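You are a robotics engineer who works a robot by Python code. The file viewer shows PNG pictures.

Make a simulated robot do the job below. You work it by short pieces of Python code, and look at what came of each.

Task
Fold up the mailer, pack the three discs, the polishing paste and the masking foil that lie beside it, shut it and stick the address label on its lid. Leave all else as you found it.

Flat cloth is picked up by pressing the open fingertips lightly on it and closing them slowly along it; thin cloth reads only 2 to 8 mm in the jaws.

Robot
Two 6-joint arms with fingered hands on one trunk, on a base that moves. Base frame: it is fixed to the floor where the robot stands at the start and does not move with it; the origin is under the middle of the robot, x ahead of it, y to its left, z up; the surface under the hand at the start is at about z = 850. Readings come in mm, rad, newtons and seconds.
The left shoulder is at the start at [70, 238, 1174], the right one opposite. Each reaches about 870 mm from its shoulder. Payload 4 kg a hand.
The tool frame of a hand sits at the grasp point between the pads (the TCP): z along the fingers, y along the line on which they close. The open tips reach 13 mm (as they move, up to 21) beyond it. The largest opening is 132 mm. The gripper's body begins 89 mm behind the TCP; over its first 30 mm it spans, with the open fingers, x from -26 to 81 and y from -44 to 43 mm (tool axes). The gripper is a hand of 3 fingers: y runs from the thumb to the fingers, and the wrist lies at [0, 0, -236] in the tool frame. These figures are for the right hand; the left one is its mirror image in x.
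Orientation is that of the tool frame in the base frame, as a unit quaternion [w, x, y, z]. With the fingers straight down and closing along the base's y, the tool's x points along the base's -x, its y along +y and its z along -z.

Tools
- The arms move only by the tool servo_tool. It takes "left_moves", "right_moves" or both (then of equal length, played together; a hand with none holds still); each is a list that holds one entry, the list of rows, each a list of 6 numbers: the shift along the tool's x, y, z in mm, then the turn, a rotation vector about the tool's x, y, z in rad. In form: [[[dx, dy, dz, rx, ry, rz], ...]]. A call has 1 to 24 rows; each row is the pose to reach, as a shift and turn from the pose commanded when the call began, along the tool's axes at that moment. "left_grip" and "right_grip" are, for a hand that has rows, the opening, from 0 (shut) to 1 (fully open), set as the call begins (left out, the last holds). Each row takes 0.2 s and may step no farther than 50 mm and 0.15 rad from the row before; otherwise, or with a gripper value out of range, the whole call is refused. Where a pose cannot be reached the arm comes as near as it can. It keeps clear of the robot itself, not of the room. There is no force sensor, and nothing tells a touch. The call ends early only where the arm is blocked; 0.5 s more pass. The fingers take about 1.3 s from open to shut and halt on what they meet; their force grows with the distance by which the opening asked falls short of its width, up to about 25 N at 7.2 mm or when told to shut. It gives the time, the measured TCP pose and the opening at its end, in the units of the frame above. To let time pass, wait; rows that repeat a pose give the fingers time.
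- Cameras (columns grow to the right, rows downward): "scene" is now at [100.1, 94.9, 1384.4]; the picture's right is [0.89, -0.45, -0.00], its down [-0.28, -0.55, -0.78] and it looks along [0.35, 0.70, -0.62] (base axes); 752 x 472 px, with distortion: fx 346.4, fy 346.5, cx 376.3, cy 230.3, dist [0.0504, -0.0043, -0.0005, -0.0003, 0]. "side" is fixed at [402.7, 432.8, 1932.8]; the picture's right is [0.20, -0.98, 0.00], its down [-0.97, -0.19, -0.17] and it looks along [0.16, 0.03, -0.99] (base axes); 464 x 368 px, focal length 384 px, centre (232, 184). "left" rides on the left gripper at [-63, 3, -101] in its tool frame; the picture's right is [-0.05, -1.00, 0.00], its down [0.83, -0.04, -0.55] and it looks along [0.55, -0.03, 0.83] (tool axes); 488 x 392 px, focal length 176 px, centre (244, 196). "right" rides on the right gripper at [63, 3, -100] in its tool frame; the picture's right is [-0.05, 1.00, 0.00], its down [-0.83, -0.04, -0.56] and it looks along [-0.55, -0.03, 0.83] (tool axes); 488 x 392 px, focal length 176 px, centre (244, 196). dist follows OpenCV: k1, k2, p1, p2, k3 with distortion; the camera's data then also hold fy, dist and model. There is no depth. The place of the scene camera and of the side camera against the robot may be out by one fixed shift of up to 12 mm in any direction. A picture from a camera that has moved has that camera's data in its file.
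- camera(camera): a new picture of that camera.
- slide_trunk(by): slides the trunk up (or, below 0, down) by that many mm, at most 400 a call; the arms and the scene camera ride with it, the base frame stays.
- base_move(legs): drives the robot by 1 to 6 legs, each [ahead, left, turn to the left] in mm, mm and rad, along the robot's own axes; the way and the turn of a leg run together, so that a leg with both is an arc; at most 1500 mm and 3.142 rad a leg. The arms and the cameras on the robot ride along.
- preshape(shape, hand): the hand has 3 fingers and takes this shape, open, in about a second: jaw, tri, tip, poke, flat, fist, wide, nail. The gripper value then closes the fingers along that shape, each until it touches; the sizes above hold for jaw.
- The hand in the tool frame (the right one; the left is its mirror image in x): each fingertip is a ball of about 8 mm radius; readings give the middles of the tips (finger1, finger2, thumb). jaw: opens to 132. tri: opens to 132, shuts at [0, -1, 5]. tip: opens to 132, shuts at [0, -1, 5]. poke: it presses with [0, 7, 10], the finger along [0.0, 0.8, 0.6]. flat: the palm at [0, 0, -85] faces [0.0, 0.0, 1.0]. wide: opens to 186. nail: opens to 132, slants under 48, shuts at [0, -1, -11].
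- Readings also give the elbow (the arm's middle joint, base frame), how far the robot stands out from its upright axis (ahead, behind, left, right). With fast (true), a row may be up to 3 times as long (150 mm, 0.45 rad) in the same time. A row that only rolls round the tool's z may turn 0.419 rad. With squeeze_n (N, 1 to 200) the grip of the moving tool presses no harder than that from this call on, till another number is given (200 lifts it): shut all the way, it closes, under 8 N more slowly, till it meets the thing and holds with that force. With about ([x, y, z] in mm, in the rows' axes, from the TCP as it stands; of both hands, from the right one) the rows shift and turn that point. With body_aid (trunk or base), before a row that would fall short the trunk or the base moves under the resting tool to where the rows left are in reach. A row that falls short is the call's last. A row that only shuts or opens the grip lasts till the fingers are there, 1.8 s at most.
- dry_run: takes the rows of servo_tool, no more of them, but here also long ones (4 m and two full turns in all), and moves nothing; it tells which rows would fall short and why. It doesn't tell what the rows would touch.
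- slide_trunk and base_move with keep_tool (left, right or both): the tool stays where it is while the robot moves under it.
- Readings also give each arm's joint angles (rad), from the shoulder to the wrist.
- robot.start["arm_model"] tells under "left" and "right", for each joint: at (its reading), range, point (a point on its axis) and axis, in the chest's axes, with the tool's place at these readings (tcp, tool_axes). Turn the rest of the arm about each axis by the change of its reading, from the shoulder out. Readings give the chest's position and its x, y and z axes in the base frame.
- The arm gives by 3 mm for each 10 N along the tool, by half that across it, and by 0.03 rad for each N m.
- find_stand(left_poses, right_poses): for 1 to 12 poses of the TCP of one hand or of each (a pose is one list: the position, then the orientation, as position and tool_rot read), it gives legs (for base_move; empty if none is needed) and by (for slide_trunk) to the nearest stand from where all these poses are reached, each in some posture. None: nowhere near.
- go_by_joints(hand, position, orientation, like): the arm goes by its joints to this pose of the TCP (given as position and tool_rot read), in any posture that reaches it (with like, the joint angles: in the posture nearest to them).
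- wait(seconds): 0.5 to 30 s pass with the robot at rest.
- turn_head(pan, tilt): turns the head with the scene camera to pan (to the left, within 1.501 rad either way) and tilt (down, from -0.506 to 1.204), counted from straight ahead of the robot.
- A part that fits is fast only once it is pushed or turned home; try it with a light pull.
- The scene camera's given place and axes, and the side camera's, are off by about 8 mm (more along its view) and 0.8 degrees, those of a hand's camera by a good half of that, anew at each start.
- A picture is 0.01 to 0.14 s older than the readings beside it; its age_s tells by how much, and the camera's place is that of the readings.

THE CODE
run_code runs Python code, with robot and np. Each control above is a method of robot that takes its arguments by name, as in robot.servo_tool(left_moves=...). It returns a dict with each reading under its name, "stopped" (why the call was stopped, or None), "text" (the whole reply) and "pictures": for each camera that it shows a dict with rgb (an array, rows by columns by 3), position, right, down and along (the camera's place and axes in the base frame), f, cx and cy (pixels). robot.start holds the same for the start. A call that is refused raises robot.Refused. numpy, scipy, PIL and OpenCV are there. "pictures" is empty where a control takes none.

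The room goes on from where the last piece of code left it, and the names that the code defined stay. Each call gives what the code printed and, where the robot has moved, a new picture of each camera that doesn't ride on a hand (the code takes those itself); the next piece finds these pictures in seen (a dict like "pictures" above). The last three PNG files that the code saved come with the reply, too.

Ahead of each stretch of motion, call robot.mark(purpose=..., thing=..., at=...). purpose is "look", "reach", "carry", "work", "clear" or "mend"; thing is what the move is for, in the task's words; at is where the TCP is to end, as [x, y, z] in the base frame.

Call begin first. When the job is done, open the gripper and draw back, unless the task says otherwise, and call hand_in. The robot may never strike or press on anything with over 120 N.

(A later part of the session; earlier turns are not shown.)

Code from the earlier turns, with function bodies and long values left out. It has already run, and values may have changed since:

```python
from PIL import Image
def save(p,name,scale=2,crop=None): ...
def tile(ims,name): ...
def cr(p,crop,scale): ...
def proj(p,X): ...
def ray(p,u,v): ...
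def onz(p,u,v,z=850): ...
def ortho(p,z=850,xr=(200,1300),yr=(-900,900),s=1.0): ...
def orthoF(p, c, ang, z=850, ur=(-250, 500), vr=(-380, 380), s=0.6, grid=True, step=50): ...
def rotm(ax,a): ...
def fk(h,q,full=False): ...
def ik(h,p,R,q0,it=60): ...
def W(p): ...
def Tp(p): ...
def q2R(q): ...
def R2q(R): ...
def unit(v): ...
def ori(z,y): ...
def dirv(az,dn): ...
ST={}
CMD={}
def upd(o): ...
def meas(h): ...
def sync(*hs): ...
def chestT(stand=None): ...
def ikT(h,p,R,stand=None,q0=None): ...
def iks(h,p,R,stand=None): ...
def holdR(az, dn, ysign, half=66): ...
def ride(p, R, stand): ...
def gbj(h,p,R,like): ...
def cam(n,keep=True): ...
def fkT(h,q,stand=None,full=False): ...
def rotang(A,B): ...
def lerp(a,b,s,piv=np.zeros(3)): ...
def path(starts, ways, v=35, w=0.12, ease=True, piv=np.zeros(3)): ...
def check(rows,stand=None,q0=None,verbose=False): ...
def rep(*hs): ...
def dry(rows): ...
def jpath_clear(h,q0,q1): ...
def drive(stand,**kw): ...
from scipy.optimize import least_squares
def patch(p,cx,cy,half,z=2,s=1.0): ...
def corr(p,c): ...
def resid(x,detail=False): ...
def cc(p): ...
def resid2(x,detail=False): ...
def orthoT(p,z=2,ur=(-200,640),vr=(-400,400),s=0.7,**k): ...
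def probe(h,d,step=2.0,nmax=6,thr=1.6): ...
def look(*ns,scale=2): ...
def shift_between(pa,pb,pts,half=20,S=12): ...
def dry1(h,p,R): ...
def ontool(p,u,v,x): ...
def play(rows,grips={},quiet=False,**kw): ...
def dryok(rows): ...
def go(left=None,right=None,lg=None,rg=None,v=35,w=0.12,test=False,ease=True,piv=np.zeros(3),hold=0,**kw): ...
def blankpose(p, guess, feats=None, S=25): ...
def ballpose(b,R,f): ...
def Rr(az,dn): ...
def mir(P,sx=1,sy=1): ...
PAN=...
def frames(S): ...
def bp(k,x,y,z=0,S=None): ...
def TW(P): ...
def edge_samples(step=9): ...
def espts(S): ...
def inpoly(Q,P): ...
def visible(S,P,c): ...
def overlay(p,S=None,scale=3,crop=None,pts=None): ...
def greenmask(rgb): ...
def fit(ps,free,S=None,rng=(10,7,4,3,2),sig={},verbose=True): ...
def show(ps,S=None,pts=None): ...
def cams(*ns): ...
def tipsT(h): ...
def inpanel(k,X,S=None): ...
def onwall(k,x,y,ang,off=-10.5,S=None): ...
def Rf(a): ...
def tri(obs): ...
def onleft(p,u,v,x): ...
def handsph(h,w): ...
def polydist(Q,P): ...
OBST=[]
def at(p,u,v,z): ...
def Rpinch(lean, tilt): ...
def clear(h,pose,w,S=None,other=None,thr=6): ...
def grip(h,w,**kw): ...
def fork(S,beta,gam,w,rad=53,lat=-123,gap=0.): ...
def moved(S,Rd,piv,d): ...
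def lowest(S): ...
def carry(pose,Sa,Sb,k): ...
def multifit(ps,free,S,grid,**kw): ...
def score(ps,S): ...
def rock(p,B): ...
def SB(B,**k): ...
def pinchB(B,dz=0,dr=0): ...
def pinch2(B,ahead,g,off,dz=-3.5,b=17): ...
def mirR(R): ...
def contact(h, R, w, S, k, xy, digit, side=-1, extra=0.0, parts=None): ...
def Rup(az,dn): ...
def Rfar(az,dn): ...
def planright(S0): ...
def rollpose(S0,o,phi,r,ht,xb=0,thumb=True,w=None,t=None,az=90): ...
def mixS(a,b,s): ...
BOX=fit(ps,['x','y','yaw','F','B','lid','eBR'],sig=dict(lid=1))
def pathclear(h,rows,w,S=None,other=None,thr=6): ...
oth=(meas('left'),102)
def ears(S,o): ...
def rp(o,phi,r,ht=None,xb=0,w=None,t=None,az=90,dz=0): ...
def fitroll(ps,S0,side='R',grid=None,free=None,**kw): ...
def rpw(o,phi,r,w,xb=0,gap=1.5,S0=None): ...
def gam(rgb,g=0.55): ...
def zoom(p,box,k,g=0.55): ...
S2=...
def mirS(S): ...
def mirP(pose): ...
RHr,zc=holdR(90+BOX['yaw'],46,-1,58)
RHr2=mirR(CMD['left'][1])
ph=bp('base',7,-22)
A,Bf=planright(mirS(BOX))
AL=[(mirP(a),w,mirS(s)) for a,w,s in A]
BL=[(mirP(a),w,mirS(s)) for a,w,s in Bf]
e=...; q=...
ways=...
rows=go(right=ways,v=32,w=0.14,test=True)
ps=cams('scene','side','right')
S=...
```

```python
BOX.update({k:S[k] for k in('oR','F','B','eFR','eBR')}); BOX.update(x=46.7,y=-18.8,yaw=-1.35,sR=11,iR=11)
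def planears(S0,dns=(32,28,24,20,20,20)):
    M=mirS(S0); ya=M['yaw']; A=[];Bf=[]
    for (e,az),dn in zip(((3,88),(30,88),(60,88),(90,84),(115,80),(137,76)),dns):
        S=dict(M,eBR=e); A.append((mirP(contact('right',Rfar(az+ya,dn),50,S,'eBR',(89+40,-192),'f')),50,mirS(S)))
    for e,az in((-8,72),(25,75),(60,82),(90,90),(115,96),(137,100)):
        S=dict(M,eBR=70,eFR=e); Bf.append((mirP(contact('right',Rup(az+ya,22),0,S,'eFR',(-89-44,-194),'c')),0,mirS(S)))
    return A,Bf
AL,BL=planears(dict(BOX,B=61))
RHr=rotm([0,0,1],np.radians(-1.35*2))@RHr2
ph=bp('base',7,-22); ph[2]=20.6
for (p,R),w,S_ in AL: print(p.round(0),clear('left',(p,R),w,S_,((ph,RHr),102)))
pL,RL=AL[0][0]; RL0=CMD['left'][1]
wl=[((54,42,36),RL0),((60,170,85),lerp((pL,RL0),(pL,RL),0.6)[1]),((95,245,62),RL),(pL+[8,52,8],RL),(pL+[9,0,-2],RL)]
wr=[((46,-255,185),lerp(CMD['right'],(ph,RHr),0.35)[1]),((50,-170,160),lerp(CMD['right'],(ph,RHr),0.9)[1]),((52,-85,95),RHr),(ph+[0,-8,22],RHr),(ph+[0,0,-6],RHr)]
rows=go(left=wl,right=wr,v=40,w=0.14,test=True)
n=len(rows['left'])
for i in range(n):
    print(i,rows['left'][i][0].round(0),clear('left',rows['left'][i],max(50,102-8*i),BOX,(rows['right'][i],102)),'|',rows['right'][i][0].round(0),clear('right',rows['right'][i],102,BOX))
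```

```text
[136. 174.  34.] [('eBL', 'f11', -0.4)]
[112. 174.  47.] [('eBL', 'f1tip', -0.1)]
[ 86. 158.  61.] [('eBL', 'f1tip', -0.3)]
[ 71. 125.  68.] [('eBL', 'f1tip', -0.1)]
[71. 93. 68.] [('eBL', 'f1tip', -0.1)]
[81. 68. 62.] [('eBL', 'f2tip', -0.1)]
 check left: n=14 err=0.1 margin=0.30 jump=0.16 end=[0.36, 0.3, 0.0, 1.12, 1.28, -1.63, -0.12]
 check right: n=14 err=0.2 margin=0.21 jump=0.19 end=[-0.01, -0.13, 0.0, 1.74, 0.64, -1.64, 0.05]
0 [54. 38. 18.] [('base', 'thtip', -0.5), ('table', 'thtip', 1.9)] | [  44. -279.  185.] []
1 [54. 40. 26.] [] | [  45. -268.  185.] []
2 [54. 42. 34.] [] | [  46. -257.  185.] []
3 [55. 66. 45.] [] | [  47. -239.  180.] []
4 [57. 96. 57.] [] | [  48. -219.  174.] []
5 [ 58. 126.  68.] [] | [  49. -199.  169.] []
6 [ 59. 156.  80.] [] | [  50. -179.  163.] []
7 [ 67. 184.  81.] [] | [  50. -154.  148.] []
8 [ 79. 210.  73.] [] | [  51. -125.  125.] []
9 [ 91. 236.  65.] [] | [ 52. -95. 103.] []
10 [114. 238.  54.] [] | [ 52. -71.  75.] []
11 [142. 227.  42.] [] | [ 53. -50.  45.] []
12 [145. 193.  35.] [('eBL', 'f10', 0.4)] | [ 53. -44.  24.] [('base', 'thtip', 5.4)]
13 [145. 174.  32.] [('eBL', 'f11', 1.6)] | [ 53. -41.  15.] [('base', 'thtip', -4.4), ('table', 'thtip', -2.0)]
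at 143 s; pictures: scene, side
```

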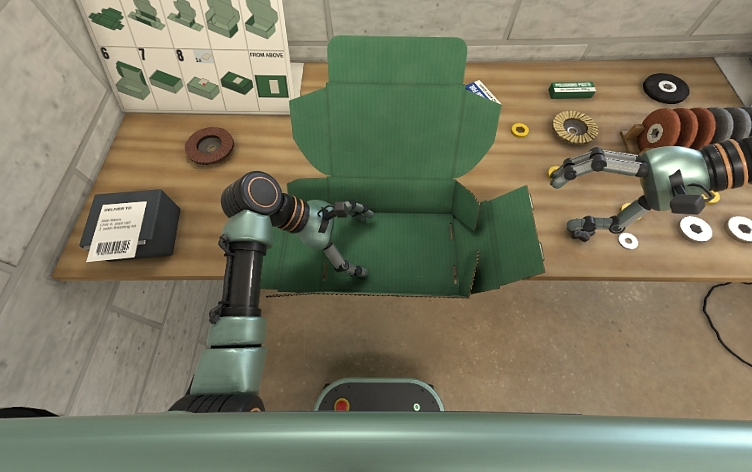

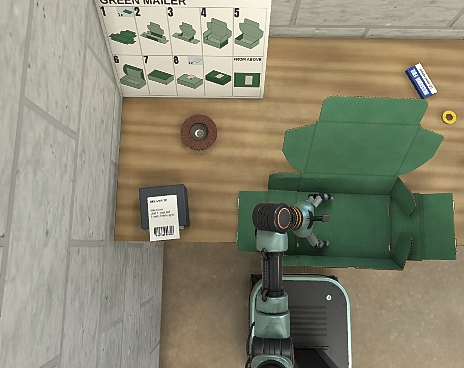

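```python
wl[-2]=(pL+[16,54,8],RL); wl[-1]=(pL+[14,0,-2],RL)
robot.mark(purpose='reach',thing='mailer: left back ear (right hand holds the base)',at=W(wl[-1][0]).tolist())
go(left=wl,right=wr,lg=50,rg=102,v=36,w=0.14)
ps=cams('scene','side','left')
S=multifit(ps,['x','y','yaw','F','B','eBL','eFL'],dict(BOX),{'B':[59]},rng=(6,4,3,2)); show(ps,S); print(tipsT('left'),tipsT('right')); print(clear('left',meas('left'),50,S,None,15))
```

```text
left: t=146.5 at [149.4 174.7  30.8] dev [-0.8  0.2 -0.8] rot [ 0.1 -0.3 -0.1] w=49.0
 right: t=146.5 at [ 55.3 -40.1  19.5] dev [2.1 0.9 4.9] rot [ 0.4  0.8 -0.1] w=100.0
score 0.518 {'x': 46.3, 'y': -18.8, 'yaw': -1.3, 'F': 73.3, 'B': 58.5, 'eBL': -0.6, 'eFL': 1.8}
[[182.16846352 164.58562071  37.93434118]
 [182.26778832 177.3617058   18.32587912]
 [115.47071023 170.14695808  28.30775132]] [[113.08772702 -28.59369344  28.01540343]
 [113.94481441 -46.10799077  11.47772552]
 [ -3.95912548 -36.05766896  13.33298574]]
[('eBL', 'f11', 5.4), ('table', 'f2tip', 9.6)]
at 147 s; pictures: scene, side, a.png, b.png, c.png
```

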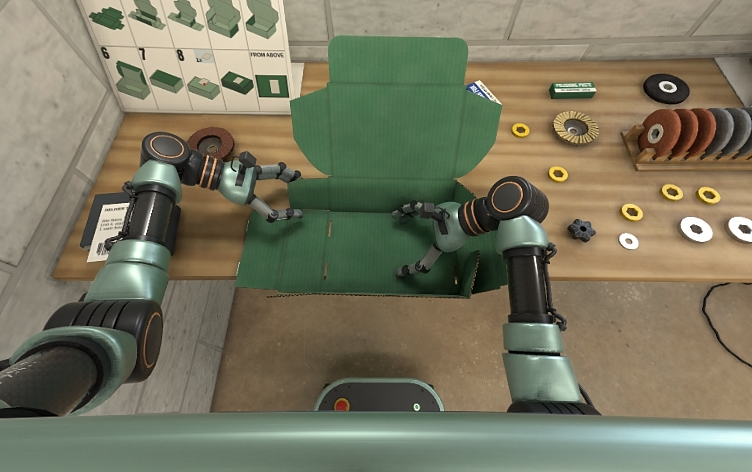

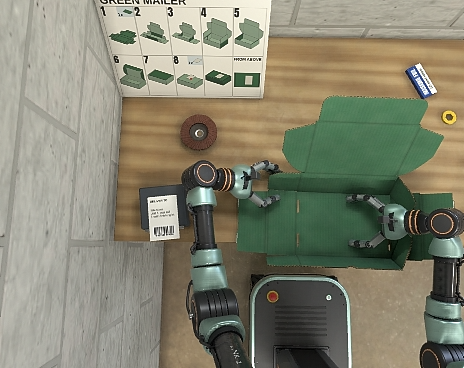

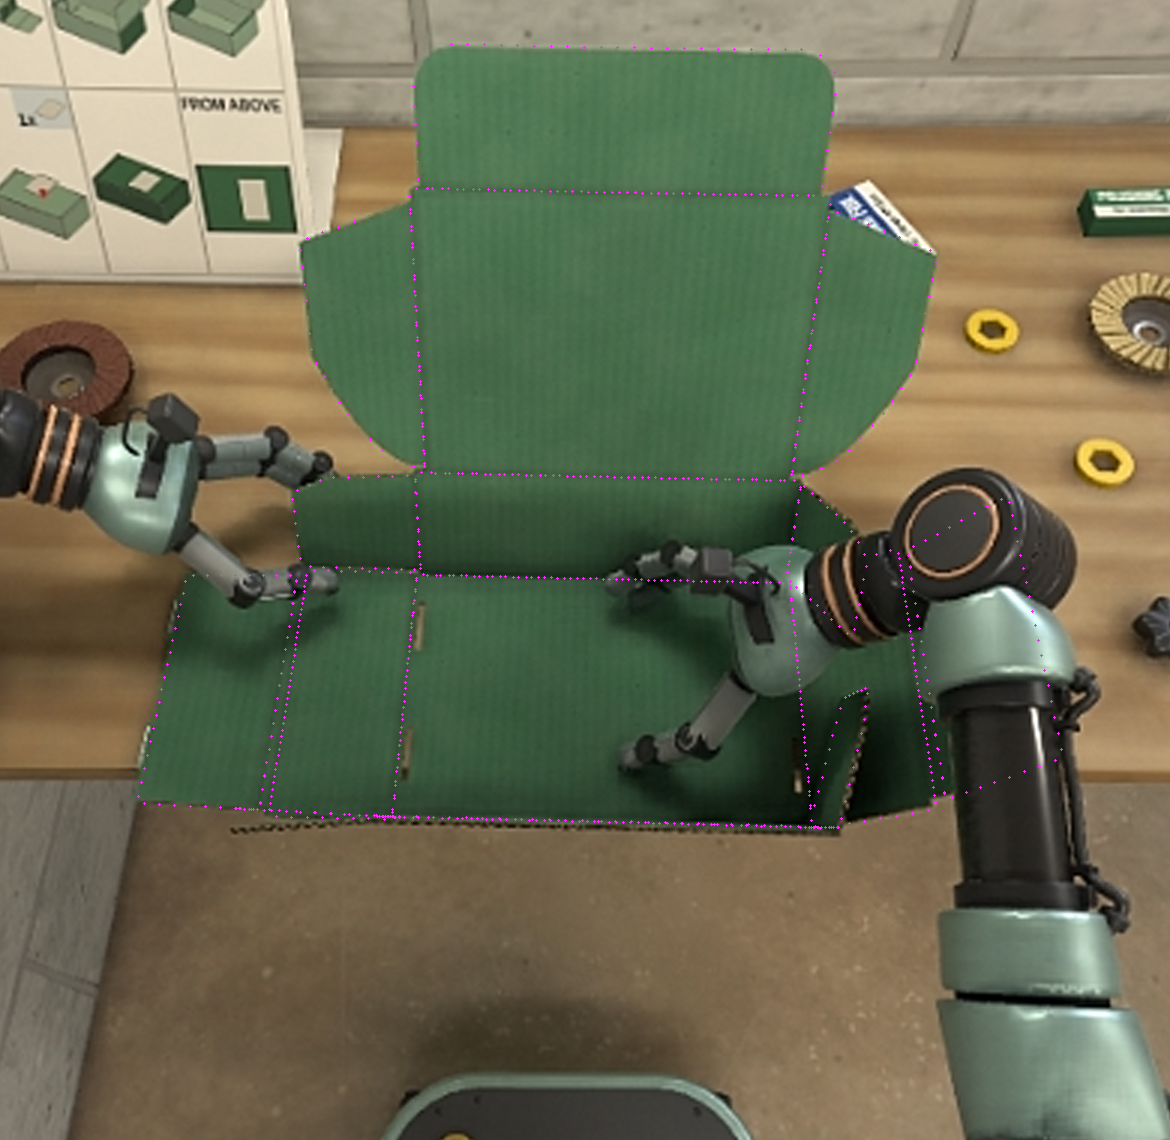

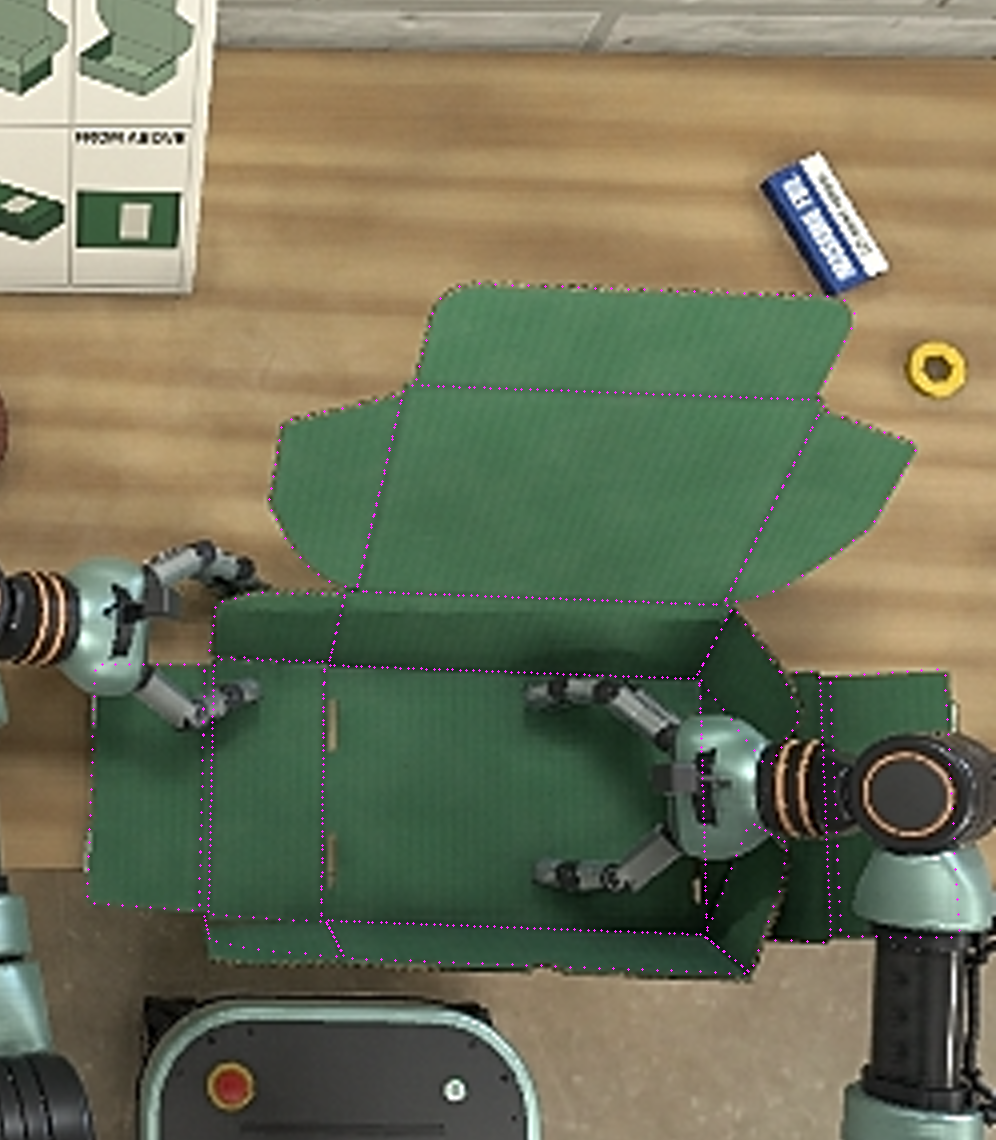

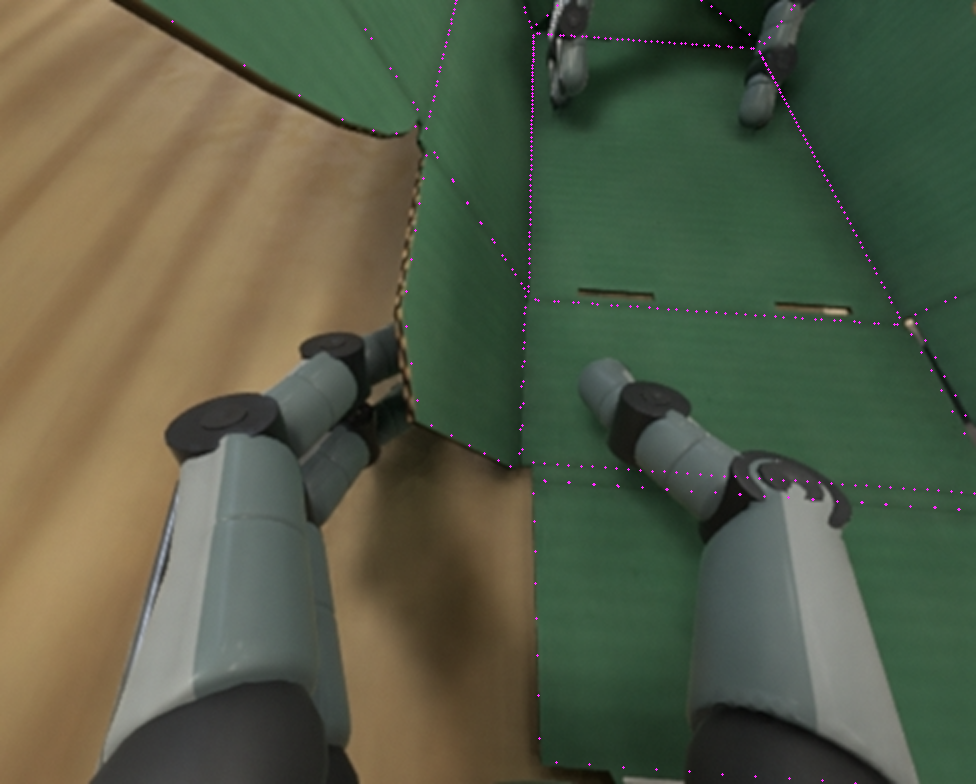

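```python
BOX.update(x=46.5,y=-18.8,yaw=-1.3)
AL,BL=planears(dict(BOX,B=67))
ways=[a[0] for a in AL]
robot.mark(purpose='work',thing='mailer: left back ear',at=W(ways[-1][0]).tolist())
go(left=ways,v=22); rep('right')
ps=cams('scene','side','left')
S=multifit(ps,['x','y','yaw','B','eBL'],dict(BOX,eBL=135),{'B':[58,65],'eBL':[122,135]}); show(ps,S)
```

```text
left: t=149.6 at [74.8 69.8 59.6] dev [0.3 2.  0.3] rot [ 0. -0.  0.] w=49.0
 right: t=149.6 at [ 56.1 -39.   19.6] dev [2.9 1.9 5. ] rot [0.5 0.9 0.1] w=101.6
score 0.474 {'x': 46.7, 'y': -18.6, 'yaw': -1.5, 'B': 62.9, 'eBL': 133.9}
at 150 s; pictures: scene, side, a.png, b.png, c.png
```

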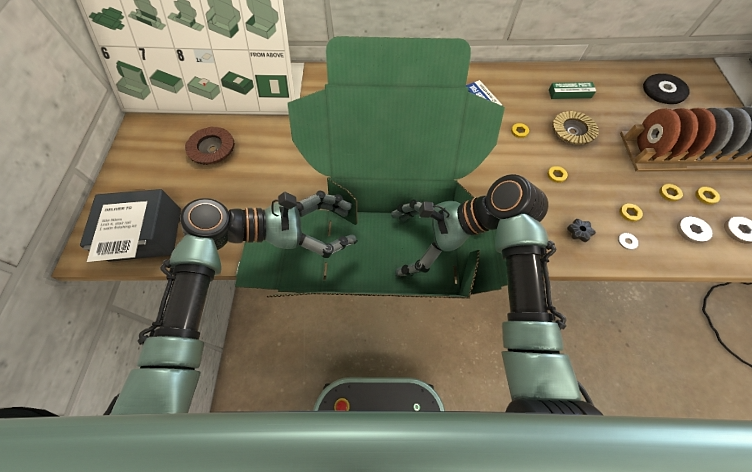

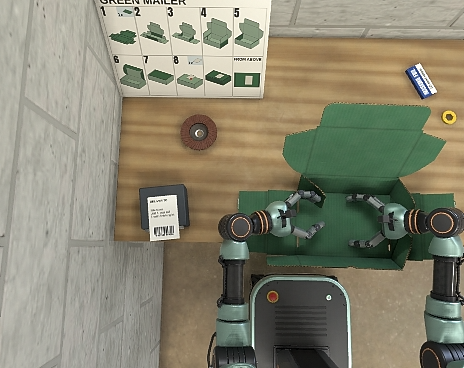

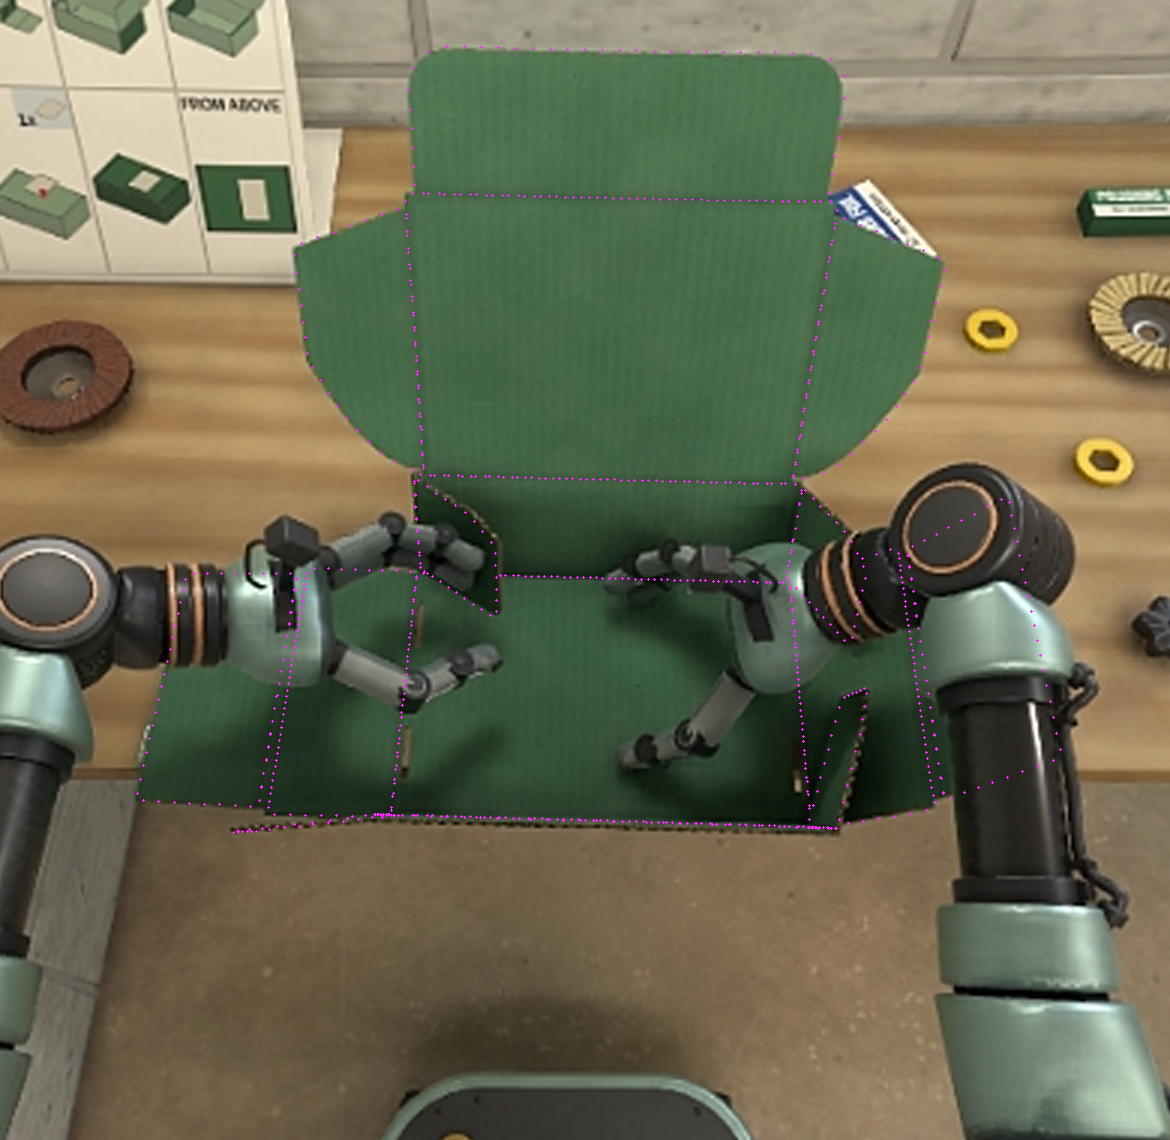

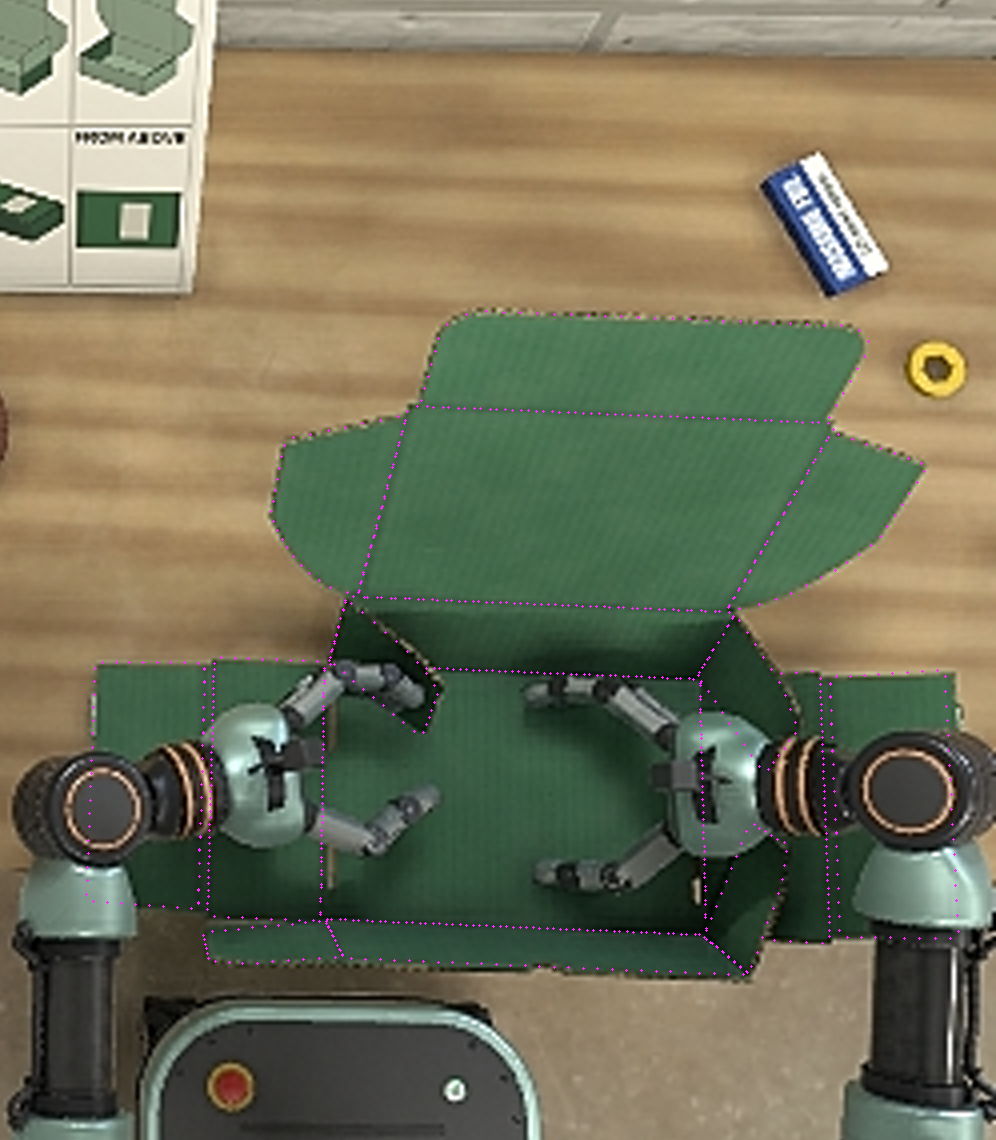

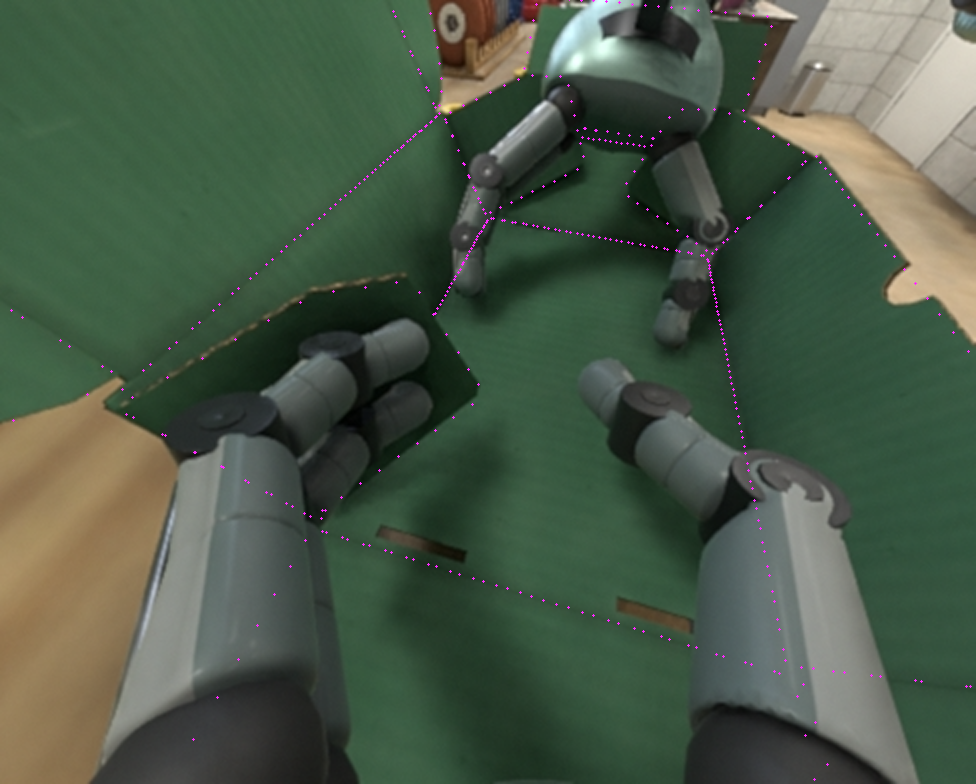

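```python
BOX.update(B=60,eBL=69)
OBST.append(('label',35.,477.,45,76))
AL,BL=planears(dict(BOX,F=74))
p0,R0=BL[0][0]; Rc=CMD['left'][1]
Ra=mirR(Rfar(79,24)); Rm=lerp((p0,Ra),(p0,R0),0.55)[1]; Rm=rotm(np.cross(Rm[:,2],[0,0,-1]),np.radians(4))@Rm
ways=[((68,157,64),Ra),((6,226,60),Rm),((-82,226,44),R0),(p0+[-10,12,0],R0)]
rows=go(left=ways,v=42,w=0.14,test=True)
oth=(meas('right'),102)
pathclear('left',rows['left'],[50]*3+[25]*2+[0]*50,BOX,oth)
for (p,R),w,S_ in BL: print(S_['eFL'],clear('left',(p,R),0,S_,oth))
```

```text
check left: n=16 err=0.0 margin=0.46 jump=0.21 end=[-0.69, 0.72, 0.0, 1.9, 1.99, -0.95, -1.83]
0 [73. 87. 60.] [('eBL', 'f21', -10.5)]
1 [ 70. 127.  62.] [('eBL', 'f10', -7.2)]
14 [-88. 208.  40.] [('eFL', 'f2tip', 5.4)]
-8 [('eFL', 'f21', -0.1)]
25 [('eFL', 'f2tip', -0.4)]
60 [('eFL', 'f2tip', -0.1)]
90 [('eFL', 'f2tip', -0.1)]
115 [('eFL', 'f1tip', -0.4)]
137 [('eFL', 'f1tip', -0.1)]
at 150 s; pictures: scene, side
```

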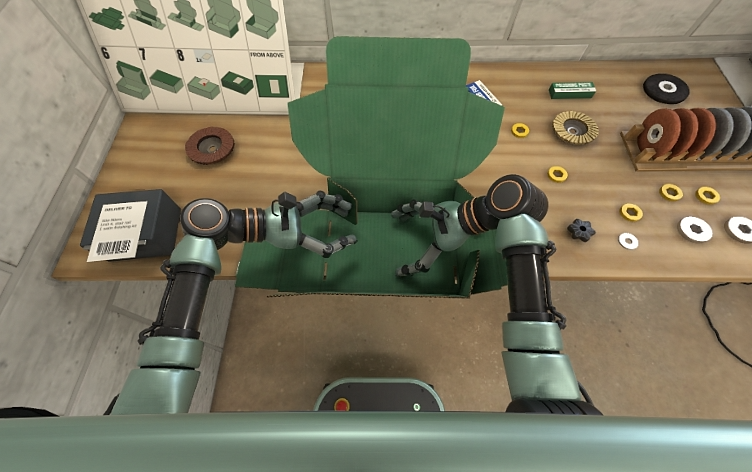

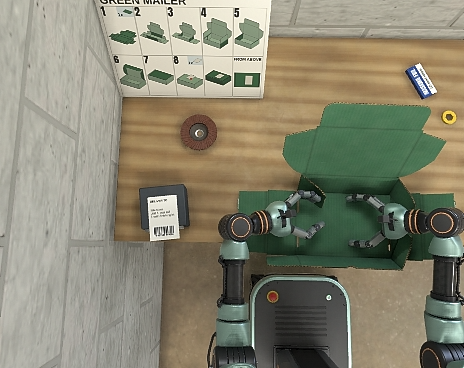

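```python
ways[2]=((-90,228,44),R0)
robot.mark(purpose='reach',thing='mailer: left front ear',at=W(ways[-1][0]).tolist())
go(left=ways,v=42,w=0.14,lg=0)
w2=[b[0] for b in BL]
robot.mark(purpose='work',thing='mailer: left front ear',at=W(w2[-1][0]).tolist())
go(left=w2,v=22)
ps=cams('scene','side','left')
S=multifit(ps,['x','y','yaw','F','eFL','B','eBL'],dict(BOX,eFL=135),{'F':[70,76],'eFL':[122,135]}); show(ps,S)
```

```text
left: t=153.3 at [-94.7 191.3  36.3] dev [-0.   1.8  0.4] rot [-0.3 -0.2  0.2] w=0.0
 left: t=156.6 at [ 3.9 80.7 62.3] dev [1.8 0.  1.3] rot [-0.1 -0.2  0.1] w=0.0
score 0.432 {'x': 47.9, 'y': -19.2, 'yaw': -1.1, 'F': 76.3, 'eFL': 135.8, 'B': 62.8, 'eBL': 69.8}
at 157 s; pictures: scene, side, a.png, b.png, c.png
```

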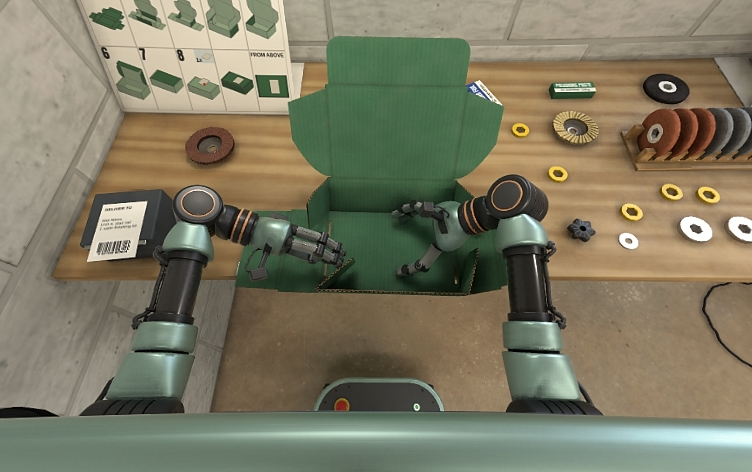

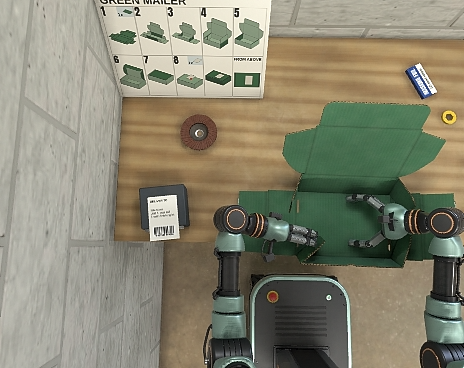

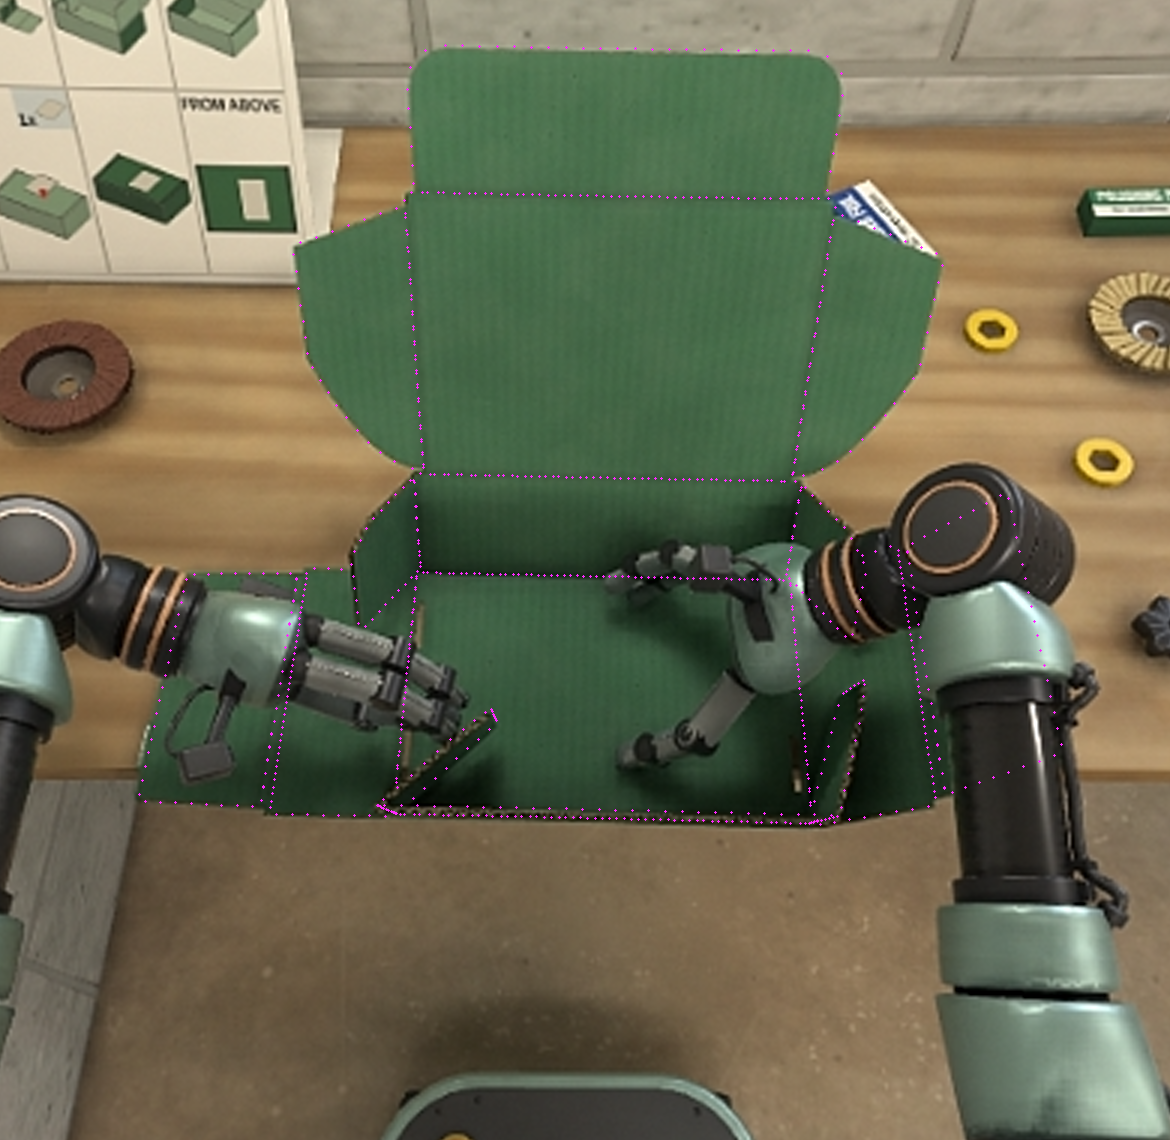

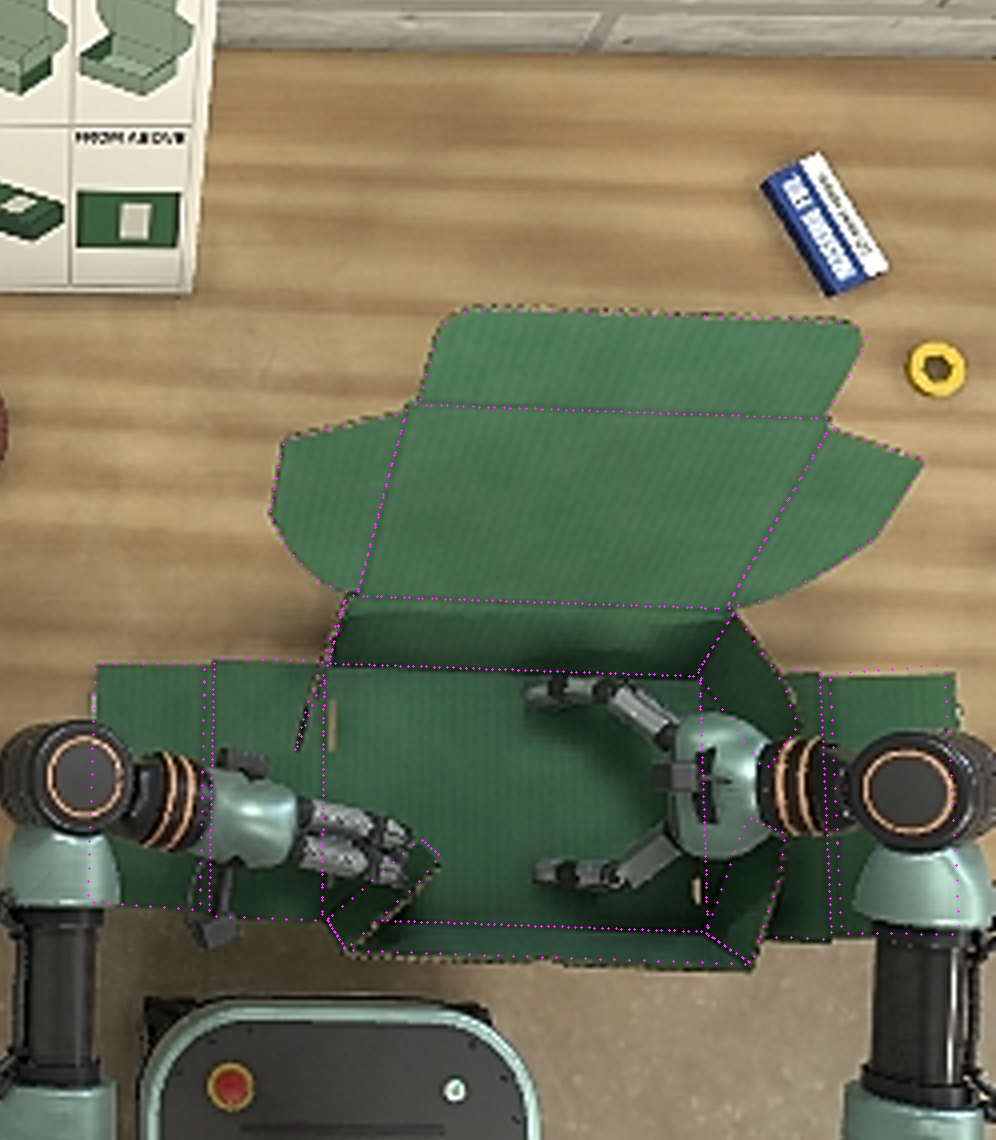

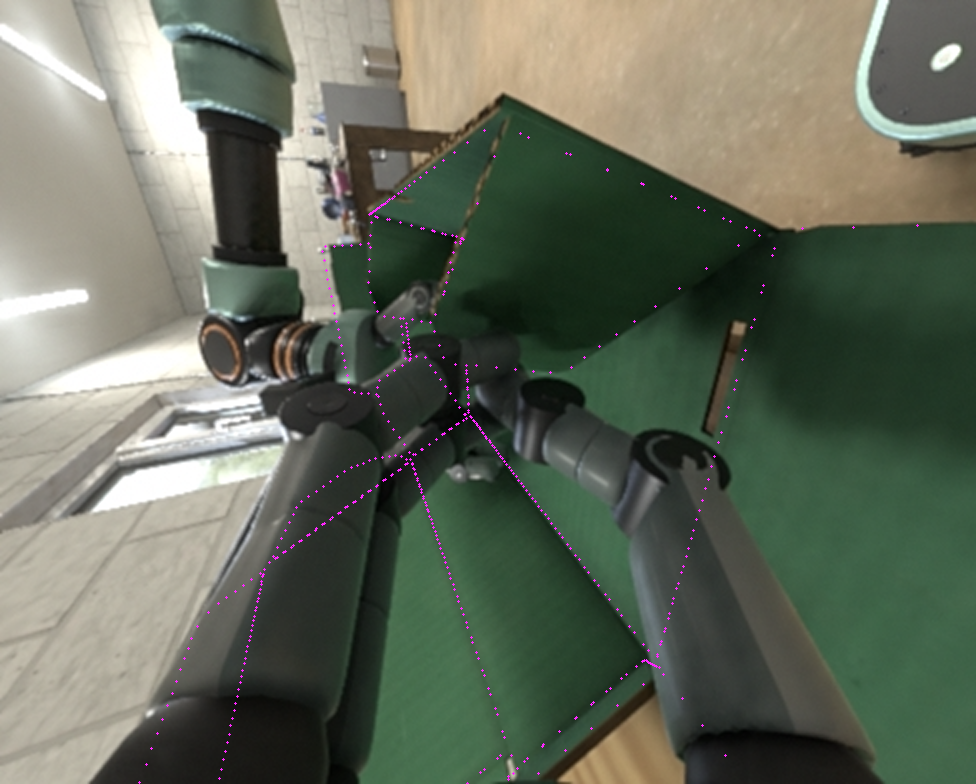

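```python
BOX.update(x=47.5,y=-19.1,yaw=-1.2,B=62.5,F=74,eBL=70,eFL=72,eFR=74)
def gapto(h,pose,w,S,k):
    P,r,nm=handsph(h,w); t,R=frames(S)[k]; X=pose[0]+P@pose[1].T; d=polydist((X-t)@R,PAN[k][3])-r-0.3; i=d.argmin(); return d[i],nm[i],((X[i]-t)@R)
def earhold(S,w,xc,yb=129,dn=8):
    R0=mirR(Rfar(90-S['yaw'],dn))
    def pose(x):
        p=bp('base',xc,yb,0,S); p[2]=x[0]; return (p,rotm(R0[:,2],x[1])@R0)
    # come down from above
    f=lambda x:[gapto('left',pose(x),w,S,k)[0]-x[2] for k in('eFL','eBL')]
    x=np.array([125,-0.1])
    for g in(12,6,3,1.5,0.5):
        x=least_squares(lambda v:f([v[0],v[1],g]),x,x_scale=[1,0.01]).x
    return pose(x),x
q=np.array(ST['left_joint angles'])
for F_,B_,w,xc in((74,62.5,132,9),(82,77,92,4),(91.5,91.5,50,0)):
    S_=dict(BOX,F=F_,B=B_); ps_,x=earhold(S_,w,xc); q,e=ikT('left',*ps_,None,q)
    print(F_,B_,ps_[0].round(1),np.degrees(x[1]).round(1),[(gapto('left',ps_,w,S_,k)[1],gapto('left',ps_,w,S_,k)[2].round(0)) for k in('eFL','eBL')],q.round(2),round(e,1),clear('left',ps_,w,S_,None,10))
print(ST['left_joint angles'])
```

```text
74 62.5 [ 59.2 109.7 101.9] 6.9 [('th1', array([-171.,  188.,    1.])), ('f21', array([171., 193.,  -2.]))] [ 0.08  0.28  0.    1.44  1.71 -1.62 -0.17] 0.0 [('eFL', 'th1', -0.4), ('eBL', 'f21', -0.4)]
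82 77 [ 54.2 109.8  95.1] 7.1 [('th1', array([-172.,  180.,   -2.])), ('f21', array([172., 178.,   0.]))] [ 0.06  0.28  0.    1.44  1.71 -1.62 -0.19] 0.1 [('eFL', 'th1', -0.4), ('eBL', 'f21', -0.4)]
91.5 91.5 [ 50.2 109.9  87. ] 8.7 [('th1', array([-172.,  180.,   -1.])), ('f21', array([172., 178.,  -0.]))] [ 0.05  0.28  0.    1.42  1.71 -1.62 -0.24] 0.1 [('eFL', 'th1', -0.4), ('eBL', 'f21', -0.4)]
[-0.003, 0.182, 0.0, 1.623, 1.372, -1.756, -1.597]
at 157 s; pictures: none, as the robot has not moved
```

```python
BOX.update(oR=36,sR=11,iR=11)
hov,x=earhold(BOX,132,12,135); print(hov[0],[gapto('left',hov,132,BOX,k)[2].round(0) for k in('eFL','eBL')])
Rc=CMD['left'][1]; R1=mirR(Rup(92,20))
wl1=[((3,168,66),R1)]
wl2=[((20,188,100),lerp((hov[0],R1),hov,0.3)[1]),((48,168,130),lerp((hov[0],R1),hov,0.75)[1]),(hov[0]+[0,14,26],hov[1]),(hov[0]+[0,3,14],hov[1]),(hov[0]+[0,0,7],hov[1])]
def fpose(o,phi,r,w,dn,xb=0,gap=0,S0=None):
    S=dict(S0 or BOX,oR=o,sR=phi/2,iR=phi/2); f=bp('iR',xb,-217.5-r,-9.5-gap,S); R=Rup(90+S['yaw'],dn)
    return (f-R@np.array([0,w/2+8.2,4.5]),R),w,S
k0=fpose(36,22,56,50,18,0,6)[0]; print(k0[0],clear('right',k0,50,BOX,None,15))
Rh=CMD['right'][1]; mixR=lambda a,b,s: lerp((np.zeros(3),a),(np.zeros(3),b),s)[1]
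wr2=[((53,-52,45),Rh),((52,-130,135),mixR(Rh,k0[1],0.12)),((48,-275,158),mixR(Rh,k0[1],0.5)),((43,-305,105),mixR(Rh,k0[1],0.9)),k0]
r1=path(CMD,{'left':wl1},40,0.14); pathclear('left',r1['left'],0,BOX)
rows=path({'left':wl1[-1],'right':CMD['right']},{'left':wl2,'right':wr2},40,0.14); check(rows)
for i in range(len(rows['left'])):
    print(i,rows['left'][i][0].round(0),clear('left',rows['left'][i],min(132,22*i+10),BOX,(rows['right'][i],102)),'|',rows['right'][i][0].round(0),clear('right',rows['right'][i],max(50,102-6*i),BOX))
```

```text
[ 62.32459489 115.61908323 101.1750444 ] [array([-171.,  188.,    2.]), array([171., 186.,  -3.])]
[  42.09904085 -276.93909695   61.39349366] [('iR', 'f1tip', 6.0), ('table', 'th2', 12.1)]
0 [ 2. 95. 62.] [('eFL', 'th1', -8.2)]
1 [  3. 124.  63.] [('eFL', 'th0', -9.5)]
2 [  3. 153.  65.] [('eFL', 'f2tip', 3.5)]
 check left: n=19 err=0.3 margin=0.35 jump=0.34 end=[0.08, 0.3, 0.0, 1.45, 1.73, -1.62, -0.14]
 check right: n=19 err=0.2 margin=0.27 jump=0.26 end=[0.07, 0.62, 0.0, 1.24, 1.85, -1.67, -1.82]
0 [  6. 171.  71.] [] | [ 53. -43.  19.] [('base', 'thtip', 0.4), ('table', 'thtip', 2.8)]
1 [ 11. 177.  82.] [] | [ 53. -46.  29.] []
2 [ 16. 184.  93.] [] | [ 53. -50.  38.] []
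3 [ 22. 187. 102.] [] | [ 53. -57.  51.] []
4 [ 28. 183. 108.] [] | [ 53. -73.  70.] []
5 [ 33. 178. 114.] [] | [ 53. -90.  88.] []
6 [ 39. 174. 121.] [] | [  52. -106.  107.] []
7 [ 45. 170. 127.] [] | [  52. -122.  126.] []
8 [ 50. 163. 130.] [] | [  52. -148.  138.] []
9 [ 53. 154. 129.] [] | [  51. -182.  143.] []
10 [ 56. 145. 128.] [] | [  50. -216.  149.] []
11 [ 60. 136. 128.] [] | [  49. -250.  154.] [('iR', 'thtip', 5.0)]
12 [ 62. 129. 126.] [] | [  48. -277.  155.] []
13 [ 62. 126. 124.] [] | [  47. -284.  143.] []
14 [ 62. 124. 121.] [] | [  45. -290.  131.] []
15 [ 62. 122. 118.] [] | [  44. -297.  119.] []
16 [ 62. 119. 116.] [] | [  43. -304.  107.] []
17 [ 62. 117. 111.] [] | [  42. -288.   78.] [('iR', 'f1tip', 5.5)]
18 [ 62. 116. 108.] [('eBL', 'f21', 5.6)] | [  42. -277.   61.] []
at 157 s; pictures: none, as the robot has not moved
```

```python
wr2=[((53,-52,45),Rh),((52,-130,140),mixR(Rh,k0[1],0.12)),((48,-278,170),mixR(Rh,k0[1],0.45)),((43,-315,105),mixR(Rh,k0[1],0.85)),((42,-296,66),k0[1]),k0]
wl2=wl2[:4]+[(hov[0]+[0,1,10],hov[1]),(hov[0]+[0,0,7],hov[1])]
robot.mark(purpose='reach',thing='mailer: left ears (to hold the long walls upright) and right flap',at=W(wl2[-1][0]).tolist())
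go(left=wl1,v=40,w=0.14,quiet=True)
go(left=wl2,right=wr2,lg=132,rg=50,v=42,w=0.14)
ps=cams('scene','side','left','right')
S=multifit(ps,['x','y','yaw','F','eFL','B','eBL','oR','iR','eFR','eBR'],BOX,{'eFL':[68,74]},rng=(6,4,3,2)); show(ps[:3],S)
print([gapto('left',meas('left'),132,S,k) for k in('eFL','eBL')],tipsT('left'),clear('right',meas('right'),50,S,None,15))
```

```text
left: t=163.1 at [ 61.6 116.9 107.9] dev [-0.7  1.3 -0.3] rot [ 0.  -0.3 -0.1] w=131.2
 right: t=163.1 at [  44.9 -275.    61.9] dev [2.8 1.9 0.5] rot [ 0.2 -0.2 -0.1] w=50.3
score 0.49 {'x': 46.5, 'y': -18.1, 'yaw': -1.5, 'F': 74.7, 'eFL': 67.9, 'B': 61.8, 'eBL': 70.9, 'oR': 37.5, 'iR': 4.2, 'eFR': 72.7, 'eBR': 70.1}
[(np.float64(7.759752846064576), 'th1', array([-178.29727139,  192.92645621,    0.76496833])), (np.float64(6.063002285153892), 'f21', array([176.4823722 , 190.8991746 ,  -3.33767644]))] [[133.44168546 108.13746658 126.3788479 ]
 [136.29966215 111.06629625 103.74140269]
 [-13.11766497 115.3926526   99.65789963]] [('iR', 'f2tip', 1.7), ('table', 'th2', 12.4)]
at 163 s; pictures: scene, side, a.png, b.png, c.png
```

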